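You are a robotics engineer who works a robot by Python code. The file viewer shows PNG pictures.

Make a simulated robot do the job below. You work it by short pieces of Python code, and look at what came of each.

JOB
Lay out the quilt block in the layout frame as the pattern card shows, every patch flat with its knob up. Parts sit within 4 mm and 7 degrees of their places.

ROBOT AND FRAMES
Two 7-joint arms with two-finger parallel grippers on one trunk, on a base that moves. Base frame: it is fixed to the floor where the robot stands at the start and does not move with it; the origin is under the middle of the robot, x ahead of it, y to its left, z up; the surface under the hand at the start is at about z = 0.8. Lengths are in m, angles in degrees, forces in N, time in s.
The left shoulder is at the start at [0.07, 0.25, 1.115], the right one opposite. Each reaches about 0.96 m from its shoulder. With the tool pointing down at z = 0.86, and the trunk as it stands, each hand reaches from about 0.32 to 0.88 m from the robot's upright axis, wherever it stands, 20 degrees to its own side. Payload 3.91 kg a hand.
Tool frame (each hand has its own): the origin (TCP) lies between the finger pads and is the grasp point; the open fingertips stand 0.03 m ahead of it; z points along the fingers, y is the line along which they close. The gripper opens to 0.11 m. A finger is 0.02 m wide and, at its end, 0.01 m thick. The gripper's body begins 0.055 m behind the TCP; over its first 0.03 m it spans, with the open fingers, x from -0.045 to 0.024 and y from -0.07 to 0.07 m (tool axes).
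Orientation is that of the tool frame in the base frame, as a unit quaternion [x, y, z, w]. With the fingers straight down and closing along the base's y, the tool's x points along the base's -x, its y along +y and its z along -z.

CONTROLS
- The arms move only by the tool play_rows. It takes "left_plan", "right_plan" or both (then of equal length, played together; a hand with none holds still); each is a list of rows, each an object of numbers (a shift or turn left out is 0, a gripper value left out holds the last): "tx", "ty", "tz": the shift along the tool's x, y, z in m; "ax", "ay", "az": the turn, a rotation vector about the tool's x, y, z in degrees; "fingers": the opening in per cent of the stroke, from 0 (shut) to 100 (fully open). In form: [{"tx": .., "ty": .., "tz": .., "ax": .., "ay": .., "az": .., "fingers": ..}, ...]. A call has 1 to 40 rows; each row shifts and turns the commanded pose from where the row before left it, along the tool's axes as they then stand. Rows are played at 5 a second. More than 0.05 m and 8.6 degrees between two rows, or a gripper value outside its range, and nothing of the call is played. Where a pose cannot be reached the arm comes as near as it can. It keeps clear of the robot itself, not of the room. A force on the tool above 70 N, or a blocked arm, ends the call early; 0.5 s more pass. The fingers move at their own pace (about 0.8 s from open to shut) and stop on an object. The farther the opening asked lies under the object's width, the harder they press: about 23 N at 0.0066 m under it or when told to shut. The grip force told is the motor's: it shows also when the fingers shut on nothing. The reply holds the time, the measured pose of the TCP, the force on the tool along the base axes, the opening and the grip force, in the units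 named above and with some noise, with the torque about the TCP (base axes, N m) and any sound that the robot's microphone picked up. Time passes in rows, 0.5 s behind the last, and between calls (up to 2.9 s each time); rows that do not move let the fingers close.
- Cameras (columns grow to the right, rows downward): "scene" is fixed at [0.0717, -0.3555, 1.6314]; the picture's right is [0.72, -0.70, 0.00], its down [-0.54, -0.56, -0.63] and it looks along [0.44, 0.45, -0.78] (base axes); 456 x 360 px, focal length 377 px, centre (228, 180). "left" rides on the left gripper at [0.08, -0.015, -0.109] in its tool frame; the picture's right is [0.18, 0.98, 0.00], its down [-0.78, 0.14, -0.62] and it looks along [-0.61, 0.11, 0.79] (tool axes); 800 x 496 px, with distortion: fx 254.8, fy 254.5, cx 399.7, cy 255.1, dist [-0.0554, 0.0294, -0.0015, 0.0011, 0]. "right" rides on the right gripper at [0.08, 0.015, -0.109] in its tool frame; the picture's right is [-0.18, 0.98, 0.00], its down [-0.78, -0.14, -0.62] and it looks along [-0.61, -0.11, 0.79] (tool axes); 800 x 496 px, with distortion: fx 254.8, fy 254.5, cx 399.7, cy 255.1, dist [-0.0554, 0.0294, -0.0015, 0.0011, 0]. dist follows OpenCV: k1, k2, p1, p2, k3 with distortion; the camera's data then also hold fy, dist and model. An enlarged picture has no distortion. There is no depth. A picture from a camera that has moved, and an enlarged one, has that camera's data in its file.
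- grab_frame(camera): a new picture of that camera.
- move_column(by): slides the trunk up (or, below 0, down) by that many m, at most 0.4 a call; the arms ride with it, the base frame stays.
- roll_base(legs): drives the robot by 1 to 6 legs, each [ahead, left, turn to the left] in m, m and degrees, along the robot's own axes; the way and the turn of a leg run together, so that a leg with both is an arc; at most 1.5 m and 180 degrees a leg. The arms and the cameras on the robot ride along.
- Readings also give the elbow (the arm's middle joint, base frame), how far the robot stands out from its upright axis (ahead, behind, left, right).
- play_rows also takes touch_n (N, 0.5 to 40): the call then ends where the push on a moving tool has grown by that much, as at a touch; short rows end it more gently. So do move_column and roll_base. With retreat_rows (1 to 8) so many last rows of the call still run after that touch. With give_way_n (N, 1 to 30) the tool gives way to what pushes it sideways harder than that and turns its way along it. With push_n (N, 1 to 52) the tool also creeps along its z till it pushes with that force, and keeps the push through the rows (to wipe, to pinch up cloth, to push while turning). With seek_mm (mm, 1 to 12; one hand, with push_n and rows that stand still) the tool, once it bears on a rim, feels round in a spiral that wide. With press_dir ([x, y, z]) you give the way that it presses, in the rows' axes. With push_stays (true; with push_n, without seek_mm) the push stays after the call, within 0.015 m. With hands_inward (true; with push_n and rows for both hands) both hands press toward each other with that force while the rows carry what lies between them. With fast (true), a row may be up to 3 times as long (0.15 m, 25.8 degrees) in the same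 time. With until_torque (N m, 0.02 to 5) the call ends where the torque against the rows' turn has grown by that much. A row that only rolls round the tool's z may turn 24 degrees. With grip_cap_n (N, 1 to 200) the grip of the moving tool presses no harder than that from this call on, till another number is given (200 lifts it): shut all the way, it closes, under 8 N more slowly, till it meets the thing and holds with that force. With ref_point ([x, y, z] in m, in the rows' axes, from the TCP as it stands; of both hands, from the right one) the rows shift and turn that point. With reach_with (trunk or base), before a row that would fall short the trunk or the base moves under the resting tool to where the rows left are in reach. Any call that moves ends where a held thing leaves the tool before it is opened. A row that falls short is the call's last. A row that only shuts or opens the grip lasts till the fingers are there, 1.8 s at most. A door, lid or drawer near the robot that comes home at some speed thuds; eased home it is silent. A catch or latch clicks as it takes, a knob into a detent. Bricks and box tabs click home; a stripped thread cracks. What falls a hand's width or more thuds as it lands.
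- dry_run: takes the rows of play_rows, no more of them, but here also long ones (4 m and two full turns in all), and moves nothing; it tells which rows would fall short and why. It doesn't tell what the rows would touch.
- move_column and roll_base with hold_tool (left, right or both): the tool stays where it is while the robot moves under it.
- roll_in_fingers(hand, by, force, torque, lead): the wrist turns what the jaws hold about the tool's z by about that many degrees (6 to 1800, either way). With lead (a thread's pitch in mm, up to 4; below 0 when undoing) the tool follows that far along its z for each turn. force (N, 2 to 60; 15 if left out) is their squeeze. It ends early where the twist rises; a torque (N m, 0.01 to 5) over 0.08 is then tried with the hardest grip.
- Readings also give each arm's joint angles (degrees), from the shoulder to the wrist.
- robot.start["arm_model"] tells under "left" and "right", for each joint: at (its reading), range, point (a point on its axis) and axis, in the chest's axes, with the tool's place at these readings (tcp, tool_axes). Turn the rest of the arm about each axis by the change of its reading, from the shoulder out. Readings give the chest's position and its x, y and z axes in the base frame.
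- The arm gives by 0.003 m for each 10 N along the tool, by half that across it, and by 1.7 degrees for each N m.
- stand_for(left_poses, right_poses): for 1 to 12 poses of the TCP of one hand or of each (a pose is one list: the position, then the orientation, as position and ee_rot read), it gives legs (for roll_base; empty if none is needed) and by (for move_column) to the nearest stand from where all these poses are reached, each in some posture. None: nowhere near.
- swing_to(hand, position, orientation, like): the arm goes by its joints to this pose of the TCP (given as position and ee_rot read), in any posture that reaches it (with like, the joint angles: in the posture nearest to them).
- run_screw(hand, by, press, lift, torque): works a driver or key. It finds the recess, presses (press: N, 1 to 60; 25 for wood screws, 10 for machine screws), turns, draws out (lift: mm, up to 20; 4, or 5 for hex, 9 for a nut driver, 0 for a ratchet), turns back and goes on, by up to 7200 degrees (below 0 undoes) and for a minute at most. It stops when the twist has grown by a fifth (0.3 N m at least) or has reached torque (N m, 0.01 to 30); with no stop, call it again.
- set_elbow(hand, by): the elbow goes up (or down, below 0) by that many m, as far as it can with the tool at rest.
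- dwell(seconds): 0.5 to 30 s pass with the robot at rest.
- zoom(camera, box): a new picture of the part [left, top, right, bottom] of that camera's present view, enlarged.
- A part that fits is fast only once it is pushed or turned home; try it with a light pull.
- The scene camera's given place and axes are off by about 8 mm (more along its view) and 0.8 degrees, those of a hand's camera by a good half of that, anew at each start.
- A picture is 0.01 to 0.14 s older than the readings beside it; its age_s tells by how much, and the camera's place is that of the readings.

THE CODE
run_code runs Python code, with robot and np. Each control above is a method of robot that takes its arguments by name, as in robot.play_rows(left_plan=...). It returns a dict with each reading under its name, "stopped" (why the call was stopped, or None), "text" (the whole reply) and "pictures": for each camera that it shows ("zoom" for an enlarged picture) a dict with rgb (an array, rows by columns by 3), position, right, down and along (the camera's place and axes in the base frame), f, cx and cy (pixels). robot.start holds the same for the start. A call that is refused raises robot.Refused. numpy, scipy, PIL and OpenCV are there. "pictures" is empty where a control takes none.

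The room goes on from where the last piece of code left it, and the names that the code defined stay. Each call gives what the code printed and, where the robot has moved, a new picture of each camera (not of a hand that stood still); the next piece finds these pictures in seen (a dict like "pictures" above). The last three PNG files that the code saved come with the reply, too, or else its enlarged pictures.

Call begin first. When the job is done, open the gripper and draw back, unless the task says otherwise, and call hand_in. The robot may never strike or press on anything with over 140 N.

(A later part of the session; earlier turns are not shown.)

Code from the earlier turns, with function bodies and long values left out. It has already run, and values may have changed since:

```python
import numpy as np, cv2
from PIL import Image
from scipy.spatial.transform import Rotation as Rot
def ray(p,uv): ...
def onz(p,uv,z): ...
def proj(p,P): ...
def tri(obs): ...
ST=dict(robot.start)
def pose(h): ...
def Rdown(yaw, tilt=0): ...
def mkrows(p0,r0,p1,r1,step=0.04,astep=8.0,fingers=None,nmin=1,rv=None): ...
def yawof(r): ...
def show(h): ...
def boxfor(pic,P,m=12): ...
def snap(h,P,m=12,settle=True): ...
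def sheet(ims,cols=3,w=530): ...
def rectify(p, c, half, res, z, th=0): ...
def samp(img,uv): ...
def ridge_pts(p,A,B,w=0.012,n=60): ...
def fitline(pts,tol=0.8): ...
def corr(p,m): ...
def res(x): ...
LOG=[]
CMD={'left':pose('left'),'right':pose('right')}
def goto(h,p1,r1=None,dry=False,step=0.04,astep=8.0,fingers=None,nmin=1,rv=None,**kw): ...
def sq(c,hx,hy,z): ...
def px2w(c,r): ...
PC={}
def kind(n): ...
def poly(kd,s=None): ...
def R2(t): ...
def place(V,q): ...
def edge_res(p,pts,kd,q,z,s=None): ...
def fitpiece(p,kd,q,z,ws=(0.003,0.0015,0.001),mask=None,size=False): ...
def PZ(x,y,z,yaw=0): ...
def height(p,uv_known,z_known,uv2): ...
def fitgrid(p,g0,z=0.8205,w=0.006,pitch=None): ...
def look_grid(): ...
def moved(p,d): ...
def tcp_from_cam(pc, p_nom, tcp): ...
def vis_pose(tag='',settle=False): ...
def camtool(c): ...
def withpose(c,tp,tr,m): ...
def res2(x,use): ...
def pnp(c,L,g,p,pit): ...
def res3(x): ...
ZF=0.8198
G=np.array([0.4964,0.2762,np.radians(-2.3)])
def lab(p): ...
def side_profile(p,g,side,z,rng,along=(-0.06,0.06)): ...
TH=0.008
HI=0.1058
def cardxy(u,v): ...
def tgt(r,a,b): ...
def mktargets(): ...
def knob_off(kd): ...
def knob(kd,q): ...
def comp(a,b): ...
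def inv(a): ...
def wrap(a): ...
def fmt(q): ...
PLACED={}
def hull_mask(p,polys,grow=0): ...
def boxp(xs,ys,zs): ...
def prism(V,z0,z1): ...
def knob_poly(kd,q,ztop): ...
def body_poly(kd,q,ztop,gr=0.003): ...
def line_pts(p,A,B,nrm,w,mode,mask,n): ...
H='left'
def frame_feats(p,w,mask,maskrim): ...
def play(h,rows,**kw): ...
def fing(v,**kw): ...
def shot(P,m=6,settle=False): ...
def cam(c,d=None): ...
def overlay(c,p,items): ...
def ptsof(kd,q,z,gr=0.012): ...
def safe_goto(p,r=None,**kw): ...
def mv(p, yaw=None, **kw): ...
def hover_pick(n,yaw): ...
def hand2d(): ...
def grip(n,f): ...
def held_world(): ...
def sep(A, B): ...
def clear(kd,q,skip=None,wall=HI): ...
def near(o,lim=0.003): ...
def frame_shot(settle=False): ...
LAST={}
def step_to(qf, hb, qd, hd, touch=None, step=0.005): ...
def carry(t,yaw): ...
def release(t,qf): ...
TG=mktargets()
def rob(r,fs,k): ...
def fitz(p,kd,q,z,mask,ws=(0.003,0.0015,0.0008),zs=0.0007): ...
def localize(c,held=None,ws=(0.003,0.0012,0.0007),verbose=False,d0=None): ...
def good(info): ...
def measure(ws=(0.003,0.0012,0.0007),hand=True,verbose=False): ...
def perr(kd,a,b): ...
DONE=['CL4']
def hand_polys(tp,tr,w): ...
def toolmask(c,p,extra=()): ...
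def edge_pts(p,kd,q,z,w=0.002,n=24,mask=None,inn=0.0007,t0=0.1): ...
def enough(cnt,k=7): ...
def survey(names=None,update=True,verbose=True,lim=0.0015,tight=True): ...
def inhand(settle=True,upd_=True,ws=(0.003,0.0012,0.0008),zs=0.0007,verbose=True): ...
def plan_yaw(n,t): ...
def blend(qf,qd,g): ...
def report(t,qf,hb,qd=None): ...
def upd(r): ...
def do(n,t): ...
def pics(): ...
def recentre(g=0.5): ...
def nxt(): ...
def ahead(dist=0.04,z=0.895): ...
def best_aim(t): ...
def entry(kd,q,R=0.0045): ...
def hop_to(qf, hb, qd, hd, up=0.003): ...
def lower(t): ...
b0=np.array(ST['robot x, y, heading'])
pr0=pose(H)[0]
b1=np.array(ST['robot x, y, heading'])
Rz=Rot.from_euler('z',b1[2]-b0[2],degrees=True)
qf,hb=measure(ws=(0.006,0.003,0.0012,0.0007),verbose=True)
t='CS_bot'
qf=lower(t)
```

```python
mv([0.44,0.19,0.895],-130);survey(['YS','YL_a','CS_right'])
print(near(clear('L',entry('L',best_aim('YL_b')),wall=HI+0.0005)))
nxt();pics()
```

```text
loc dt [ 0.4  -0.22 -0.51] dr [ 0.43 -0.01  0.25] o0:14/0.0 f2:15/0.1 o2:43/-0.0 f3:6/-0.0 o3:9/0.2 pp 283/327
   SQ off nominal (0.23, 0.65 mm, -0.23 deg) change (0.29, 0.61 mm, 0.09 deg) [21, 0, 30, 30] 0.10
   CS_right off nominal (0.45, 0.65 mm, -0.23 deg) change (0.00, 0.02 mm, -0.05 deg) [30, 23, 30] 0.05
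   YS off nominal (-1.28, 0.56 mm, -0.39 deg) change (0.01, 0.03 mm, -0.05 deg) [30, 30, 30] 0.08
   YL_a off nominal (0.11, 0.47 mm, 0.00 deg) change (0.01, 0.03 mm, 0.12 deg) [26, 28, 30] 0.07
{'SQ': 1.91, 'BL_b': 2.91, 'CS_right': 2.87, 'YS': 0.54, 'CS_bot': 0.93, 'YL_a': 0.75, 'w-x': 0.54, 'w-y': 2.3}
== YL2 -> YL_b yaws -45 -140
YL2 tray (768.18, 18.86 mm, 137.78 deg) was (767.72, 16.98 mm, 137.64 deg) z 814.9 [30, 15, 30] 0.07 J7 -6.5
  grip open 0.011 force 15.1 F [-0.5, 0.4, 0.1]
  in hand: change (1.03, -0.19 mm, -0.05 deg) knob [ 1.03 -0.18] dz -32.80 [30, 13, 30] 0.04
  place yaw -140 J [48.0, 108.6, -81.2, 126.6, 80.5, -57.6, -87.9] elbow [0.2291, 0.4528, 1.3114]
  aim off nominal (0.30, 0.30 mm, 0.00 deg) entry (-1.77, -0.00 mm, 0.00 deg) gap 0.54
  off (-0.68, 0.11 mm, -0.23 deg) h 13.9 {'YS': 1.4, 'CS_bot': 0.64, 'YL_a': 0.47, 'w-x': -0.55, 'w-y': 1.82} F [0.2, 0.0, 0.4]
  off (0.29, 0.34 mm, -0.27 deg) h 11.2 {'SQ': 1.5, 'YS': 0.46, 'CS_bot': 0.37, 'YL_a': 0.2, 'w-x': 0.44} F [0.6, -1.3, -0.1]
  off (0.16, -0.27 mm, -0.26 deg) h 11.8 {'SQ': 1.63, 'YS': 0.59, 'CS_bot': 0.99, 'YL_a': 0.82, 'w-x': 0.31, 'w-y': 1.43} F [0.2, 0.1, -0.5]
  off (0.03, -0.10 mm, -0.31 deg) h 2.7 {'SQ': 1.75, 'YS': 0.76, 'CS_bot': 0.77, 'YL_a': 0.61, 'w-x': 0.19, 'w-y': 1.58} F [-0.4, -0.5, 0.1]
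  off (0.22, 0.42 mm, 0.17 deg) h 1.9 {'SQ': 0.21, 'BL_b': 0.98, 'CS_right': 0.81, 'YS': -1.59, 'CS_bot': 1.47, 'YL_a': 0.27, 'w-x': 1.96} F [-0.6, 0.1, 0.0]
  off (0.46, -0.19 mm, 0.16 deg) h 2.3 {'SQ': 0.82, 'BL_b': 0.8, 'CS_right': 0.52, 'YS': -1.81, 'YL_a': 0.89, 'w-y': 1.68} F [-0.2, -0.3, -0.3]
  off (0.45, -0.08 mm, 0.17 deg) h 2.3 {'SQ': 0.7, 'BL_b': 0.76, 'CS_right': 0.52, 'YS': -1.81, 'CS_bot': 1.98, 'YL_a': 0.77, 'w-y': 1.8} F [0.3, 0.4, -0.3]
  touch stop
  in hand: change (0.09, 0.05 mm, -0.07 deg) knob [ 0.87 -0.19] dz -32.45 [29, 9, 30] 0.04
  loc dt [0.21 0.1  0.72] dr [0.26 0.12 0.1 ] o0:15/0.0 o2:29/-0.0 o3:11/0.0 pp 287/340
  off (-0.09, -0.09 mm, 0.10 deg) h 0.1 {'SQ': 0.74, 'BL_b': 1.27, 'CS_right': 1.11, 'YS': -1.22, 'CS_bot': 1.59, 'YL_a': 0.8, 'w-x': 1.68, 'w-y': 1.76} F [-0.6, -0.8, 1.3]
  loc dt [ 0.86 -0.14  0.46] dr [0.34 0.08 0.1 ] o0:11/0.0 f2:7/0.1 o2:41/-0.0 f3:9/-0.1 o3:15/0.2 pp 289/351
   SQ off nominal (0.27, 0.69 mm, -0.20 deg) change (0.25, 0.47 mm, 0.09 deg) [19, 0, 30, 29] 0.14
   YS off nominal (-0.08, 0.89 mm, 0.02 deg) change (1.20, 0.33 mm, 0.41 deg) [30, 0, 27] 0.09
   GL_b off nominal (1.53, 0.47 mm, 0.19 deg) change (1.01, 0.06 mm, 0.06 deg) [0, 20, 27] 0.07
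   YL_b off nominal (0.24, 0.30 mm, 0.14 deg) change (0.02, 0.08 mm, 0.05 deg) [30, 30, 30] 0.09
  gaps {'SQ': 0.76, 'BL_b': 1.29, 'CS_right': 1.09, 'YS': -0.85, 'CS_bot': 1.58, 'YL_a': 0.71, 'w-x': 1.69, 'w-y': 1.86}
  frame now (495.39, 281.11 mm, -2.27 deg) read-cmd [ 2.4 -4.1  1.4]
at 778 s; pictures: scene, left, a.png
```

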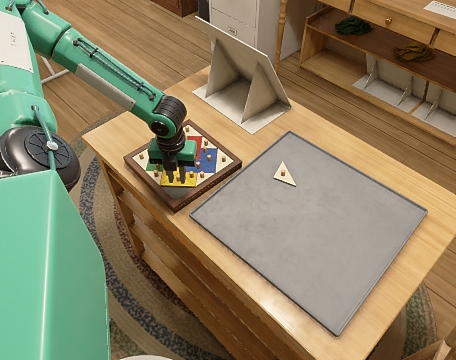

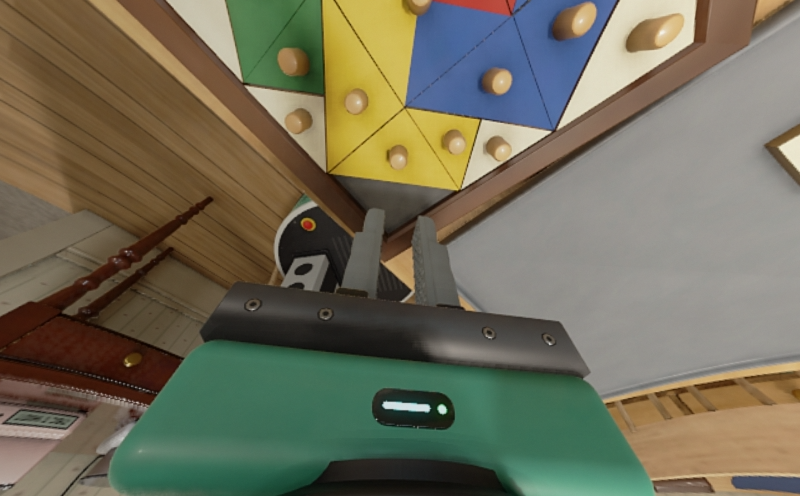

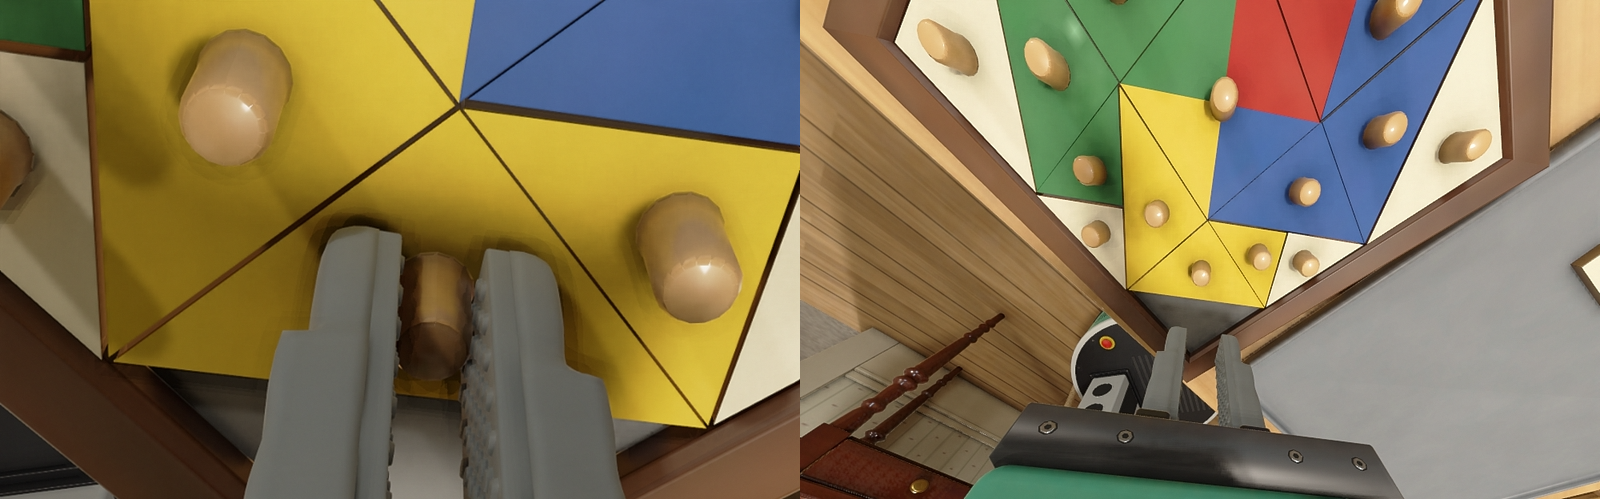

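```python
PLACED['YS']=TG['YS']+[-0.0001,0.0008,0];survey(['YS','YL_b'])
nxt();pics()
```

```text
loc dt [ 0.64 -0.12  0.44] dr [0.37 0.06 0.05] o0:11/-0.0 f2:7/-0.1 o2:41/-0.0 f3:9/-0.1 o3:15/0.1 pp 305/364
   SQ off nominal (0.28, 0.72 mm, -0.24 deg) change (0.18, 0.36 mm, 0.03 deg) [20, 0, 30, 27] 0.13
   YS off nominal (0.03, 0.81 mm, 0.14 deg) change (0.13, 0.01 mm, 0.14 deg) [30, 30, 30] 0.08
   GL_b off nominal (1.62, 0.54 mm, 0.15 deg) change (0.80, 0.11 mm, 0.01 deg) [0, 21, 27] 0.06
   YL_b off nominal (0.23, 0.34 mm, 0.13 deg) change (-0.00, 0.04 mm, -0.01 deg) [30, 30, 30] 0.09
== CL3 -> CL_d yaws -190 -120
CL3 tray (671.36, 43.11 mm, 153.07 deg) was (671.86, 41.30 mm, 153.05 deg) z 813.1 [25, 30, 21] 0.03 J7 -138.8
  grip open 0.0109 force 15.4 F [0.0, 0.0, 1.3]
  in hand: change (-0.03, -0.24 mm, -0.09 deg) knob [-0.03 -0.25] dz -32.43 [15, 30, 21] 0.09
  place yaw -120 J [43.3, 108.8, -77.5, 133.2, 76.8, -57.3, -59.8] elbow [0.2328, 0.4494, 1.317]
  aim off nominal (-0.30, -0.30 mm, 0.00 deg) entry (0.00, 0.00 mm, 0.00 deg) gap 1.30
  off (-0.47, 0.20 mm, 0.05 deg) h 12.6 {'CS_bot': 1.42, 'YL_b': 1.53, 'w-x': 0.29, 'w-y': 0.98} F [0.6, -0.6, -0.1]
  off (-0.66, 0.13 mm, 0.03 deg) h 1.6 {'CS_bot': 1.6, 'YL_b': 1.7, 'w-x': 0.11, 'w-y': 0.91} F [0.4, -0.1, -0.1]
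  off (-0.63, 0.12 mm, 0.03 deg) h 1.6 {'CS_bot': 1.59, 'YL_b': 1.69, 'w-x': 0.14, 'w-y': 0.9} F [0.5, 0.9, -0.7]
  off (0.19, -0.22 mm, 0.02 deg) h 1.9 {'CS_bot': 1.88, 'YL_b': 1.35, 'w-x': 0.96, 'w-y': 0.56} F [-0.9, -0.2, 0.1]
  touch stop
  in hand: change (0.09, -0.01 mm, -0.06 deg) knob [-0.2 -0.2] dz -32.12 [14, 30, 20] 0.02
  loc dt [-0.06  0.43  1.49] dr [ 0.3  -0.13 -0.03] o2:33/0.0 o3:9/0.0 pp 269/306
  off (0.35, 0.48 mm, -0.05 deg) h -0.0 {'CS_right': 1.74, 'YS': 1.51, 'CS_bot': 1.52, 'YL_a': 1.41, 'YL_b': 0.68, 'w-x': 1.12, 'w-y': 1.24} F [0.1, -0.3, 0.0]
  loc dt [ 0.23 -0.69  1.09] dr [ 0.33 -0.08 -0.  ] o2:30/0.1 o3:28/0.1 pp 281/311
   CL_d off nominal (0.17, 0.24 mm, -0.04 deg) change (0.12, 0.06 mm, 0.00 deg) [30, 30, 30] 0.06
  gaps {'CS_right': 1.64, 'YS': 1.38, 'CS_bot': 1.53, 'YL_a': 1.29, 'YL_b': 0.5, 'w-x': 1.24, 'w-y': 1.3}
  frame now (495.29, 281.26 mm, -2.27 deg) read-cmd [ 0.9 -5.7  2.2]
at 806 s; pictures: scene, left, a.png
```

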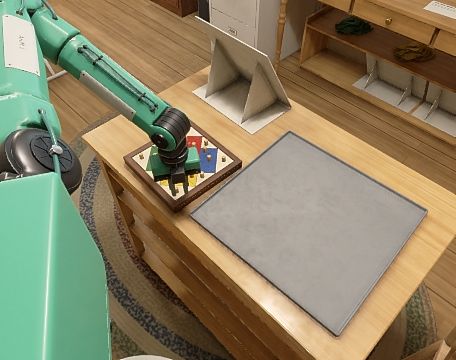

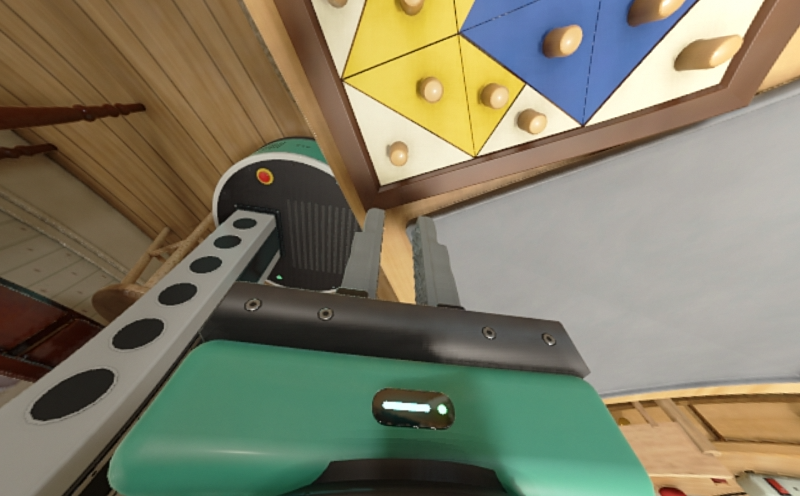

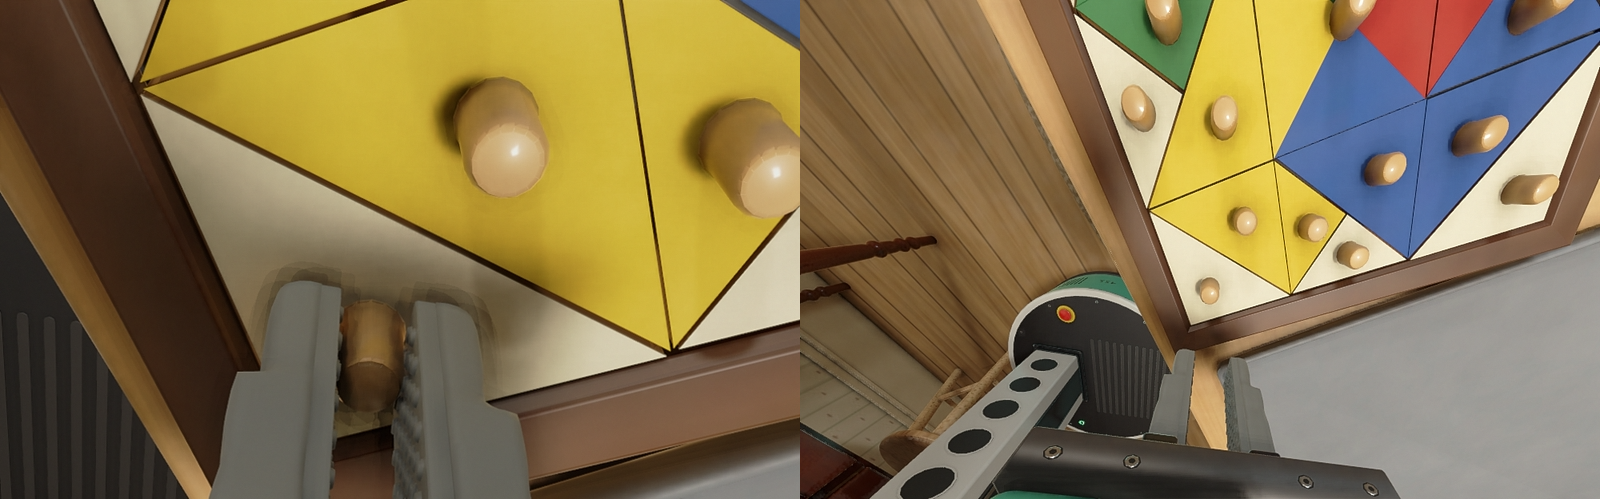

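```python
mv(np.r_[CMD[H][0][:2],0.95],fingers=100)
RES=[];ims=[]
for (x,y,zz_,yaw,tilt) in[(0.49,0.281,1.0,-12,0),(0.50,0.281,1.0,-190,0)]:
    mv([x,y,zz_],yaw)
    cw=frame_shot(settle=True);d,dt,info=localize(cw,verbose=True);p=cam(cw,d)
    mk=toolmask(cw,p,[knob_poly(kind(n),comp(G,q),ZF+TH) for n,q in PLACED.items()]);R={}
    for n in PLACED:
        f=fitz(p,kind(n),comp(G,PLACED[n]),ZF+TH,mk,ws=(0.0012,0.0008),zs=0.00003)
        if f: R[n]=(comp(inv(G),f['q'])-TG[n],f['cnt'])
    RES.append(R);ims.append(rectify(p,G,0.135,0.00036,ZF+TH,G[2]))
for n in TG:
    print('%-9s'%n,*[(fmt(R[n][0])+str(R[n][1])) if n in R else '-' for R in RES])
cr=np.array(Image.open('card_rect.png').convert('RGB'))[40:790]
Image.fromarray(np.hstack([ims[0][:750,:750],cr])).save('a.png');Image.fromarray(ims[1]).save('b.png')
```

```text
loc dt [-1.09  0.35  1.84] dr [0.18 0.09 0.08] o0:47/0.0 o1:41/0.0 o2:11/-0.0 o3:32/0.1 pp 447/553
  loc dt [-0.08 -0.23  2.31] dr [0.2  0.3  0.16] o0:40/0.0 o1:34/-0.0 o2:30/-0.1 o3:28/0.1 pp 464/578
CL_a      (0.78, -0.09 mm, -0.06 deg)[25, 30, 23] (0.86, -0.10 mm, -0.03 deg)[30, 30, 30]
RL_a      (-0.10, 0.55 mm, -0.55 deg)[30, 0, 24] (-0.12, 0.37 mm, -0.61 deg)[29, 0, 30]
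RL_b      (0.49, -0.15 mm, -0.33 deg)[30, 15, 28] (0.42, -0.09 mm, -0.30 deg)[30, 1, 30]
CS_top    (0.05, 0.14 mm, -0.24 deg)[21, 20, 30] (0.05, 0.03 mm, -0.23 deg)[30, 30, 30]
BS        (-0.15, 0.99 mm, 0.01 deg)[30, 30, 17] (-0.68, 0.30 mm, -0.03 deg)[30, 2, 30]
BL_a      (-0.38, -0.01 mm, 0.06 deg)[0, 29, 25] (0.72, 0.03 mm, -0.14 deg)[30, 0, 30]
CL_b      (0.80, -0.38 mm, -0.00 deg)[24, 30, 11] (0.84, -0.38 mm, 0.04 deg)[30, 30, 30]
RS        (0.07, 0.37 mm, -0.16 deg)[28, 0, 30] (-0.68, 0.83 mm, -0.22 deg)[30, 30, 18]
CS_left   (-0.02, 0.86 mm, 0.03 deg)[30, 25, 30] (0.10, 0.82 mm, -0.04 deg)[22, 25, 30]
GL_a      (1.04, 0.49 mm, -0.20 deg)[29, 7, 28] (0.97, 0.47 mm, -0.31 deg)[30, 17, 30]
BL_b      (1.37, 0.44 mm, 0.15 deg)[20, 30, 0] (0.46, 0.30 mm, -0.15 deg)[28, 0, 30]
CS_right  (0.57, 0.67 mm, -0.20 deg)[24, 25, 30] (0.67, 0.65 mm, -0.09 deg)[30, 24, 30]
YS        (0.04, 0.93 mm, 0.01 deg)[30, 7, 21] (0.12, 0.84 mm, 0.05 deg)[30, 0, 30]
GL_b      (0.88, 0.46 mm, 0.76 deg)[16, 18, 8] (0.37, 0.62 mm, 0.07 deg)[30, 30, 3]
CL_c      (0.34, -0.30 mm, -0.03 deg)[30, 30, 30] (0.22, -0.31 mm, -0.02 deg)[24, 30, 7]
GS        (-0.14, 0.71 mm, 0.00 deg)[30, 0, 25] (0.15, 1.18 mm, -0.01 deg)[30, 0, 20]
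CS_bot    (-0.53, 0.30 mm, 0.10 deg)[30, 30, 30] (-0.60, 0.31 mm, 0.05 deg)[23, 21, 30]
YL_a      (0.07, 0.57 mm, 0.06 deg)[30, 30, 30] (-0.03, 0.61 mm, -0.08 deg)[30, 2, 30]
YL_b      (0.12, 0.23 mm, 0.07 deg)[30, 9, 30] (0.06, 0.00 mm, 0.15 deg)[30, 0, 23]
CL_d      (0.20, 0.21 mm, -0.03 deg)[30, 30, 30] (0.05, 0.09 mm, 0.03 deg)[30, 30, 23]
SQ        (-0.00, 0.08 mm, -0.68 deg)[20, 21, 11, 0] (0.04, -0.05 mm, -0.15 deg)[30, 30, 0, 0]
at 817 s; pictures: scene, left, a.png, b.png
```

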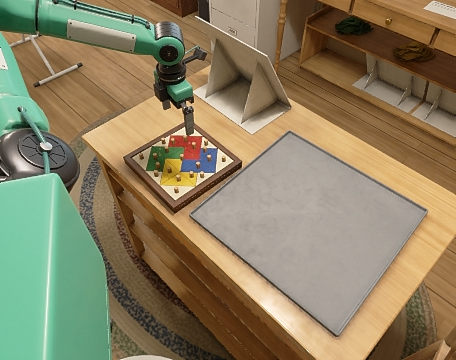

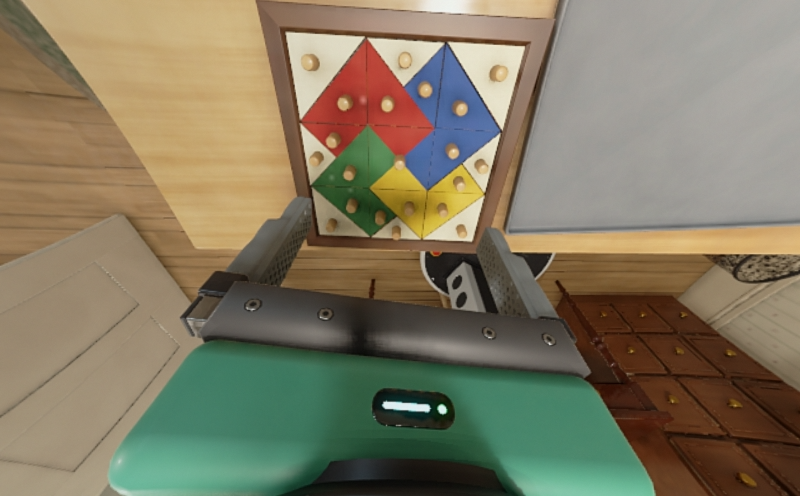

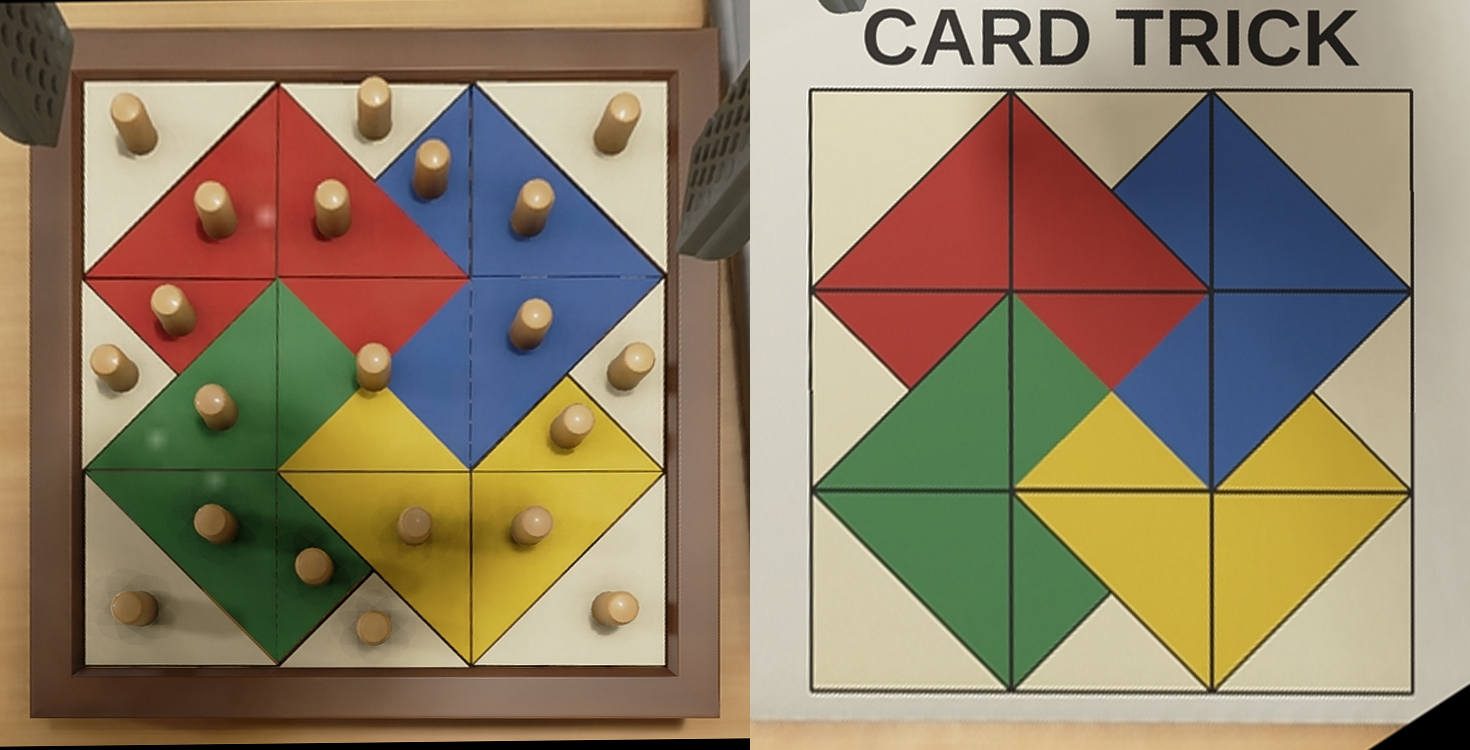

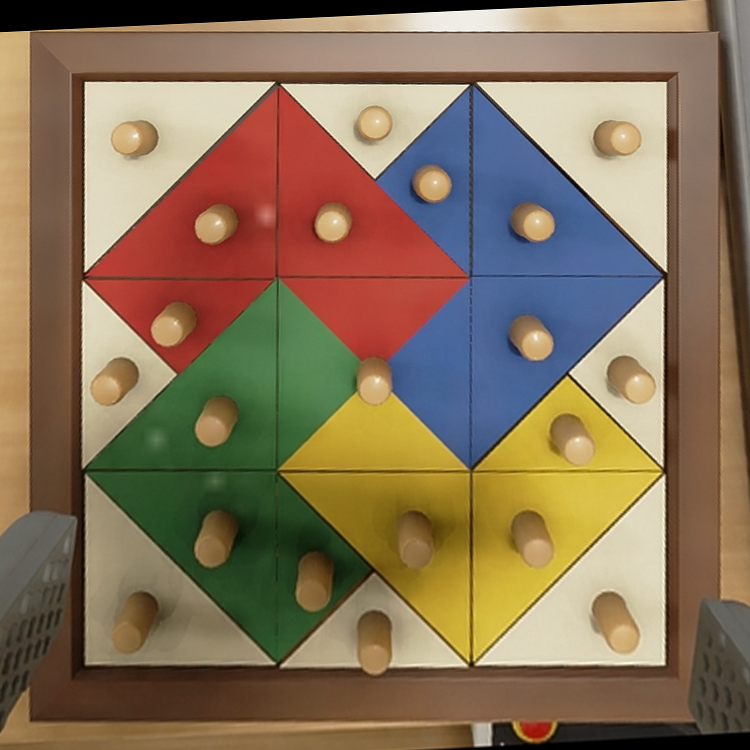

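```python
mv([0.48,0.28,1.10],-100);mv([0.44,0.36,1.14],-20);upd(robot.dwell(seconds=1.0));show('left');show('right')
print(sum(1 for t in LOG if t and any(w in t.lower() for w in('thud','sound','crack'))))
z_=robot.zoom(camera='scene',box=[100,20,310,220])
```

```text
left p [0.4404 0.3536 1.1431] yaw -20.1 z [-0.0043 -0.0013 -1.    ] F [-0.1, 0.0, 0.6] open 0.1096 g 0.0 J [49.1, 133.9, -61.0, 115.9, 113.5, -76.3, -3.7] t 823.0
right p [ 0.0569 -0.6983  1.222 ] yaw -30.1 z [-0.0014  0.0025 -1.    ] F [-0.4, -0.2, 0.1] open 0.1098 g 0.1 J [104.8, 81.9, -76.4, 116.7, -74.4, 114.0, -141.6] t 823.0
0
at 823 s; pictures: scene, left, 1620_zoom.png
```

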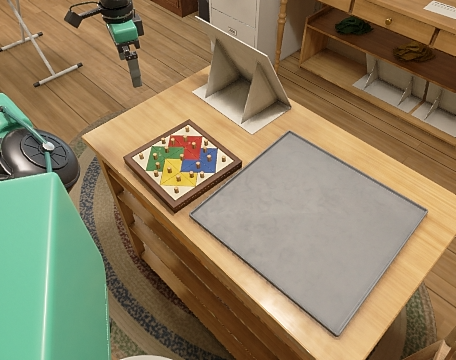

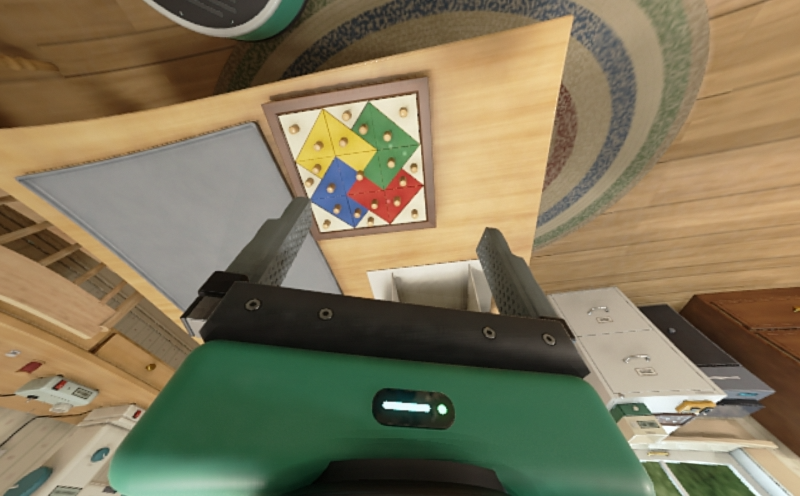

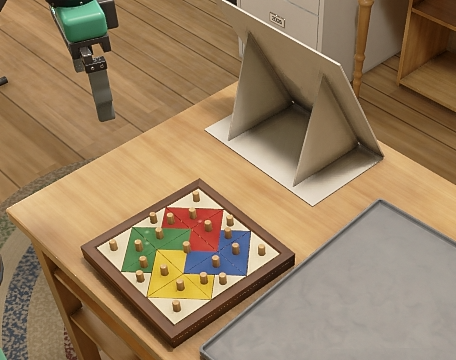

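Request:
hand_in()

```text
Handed in.
```

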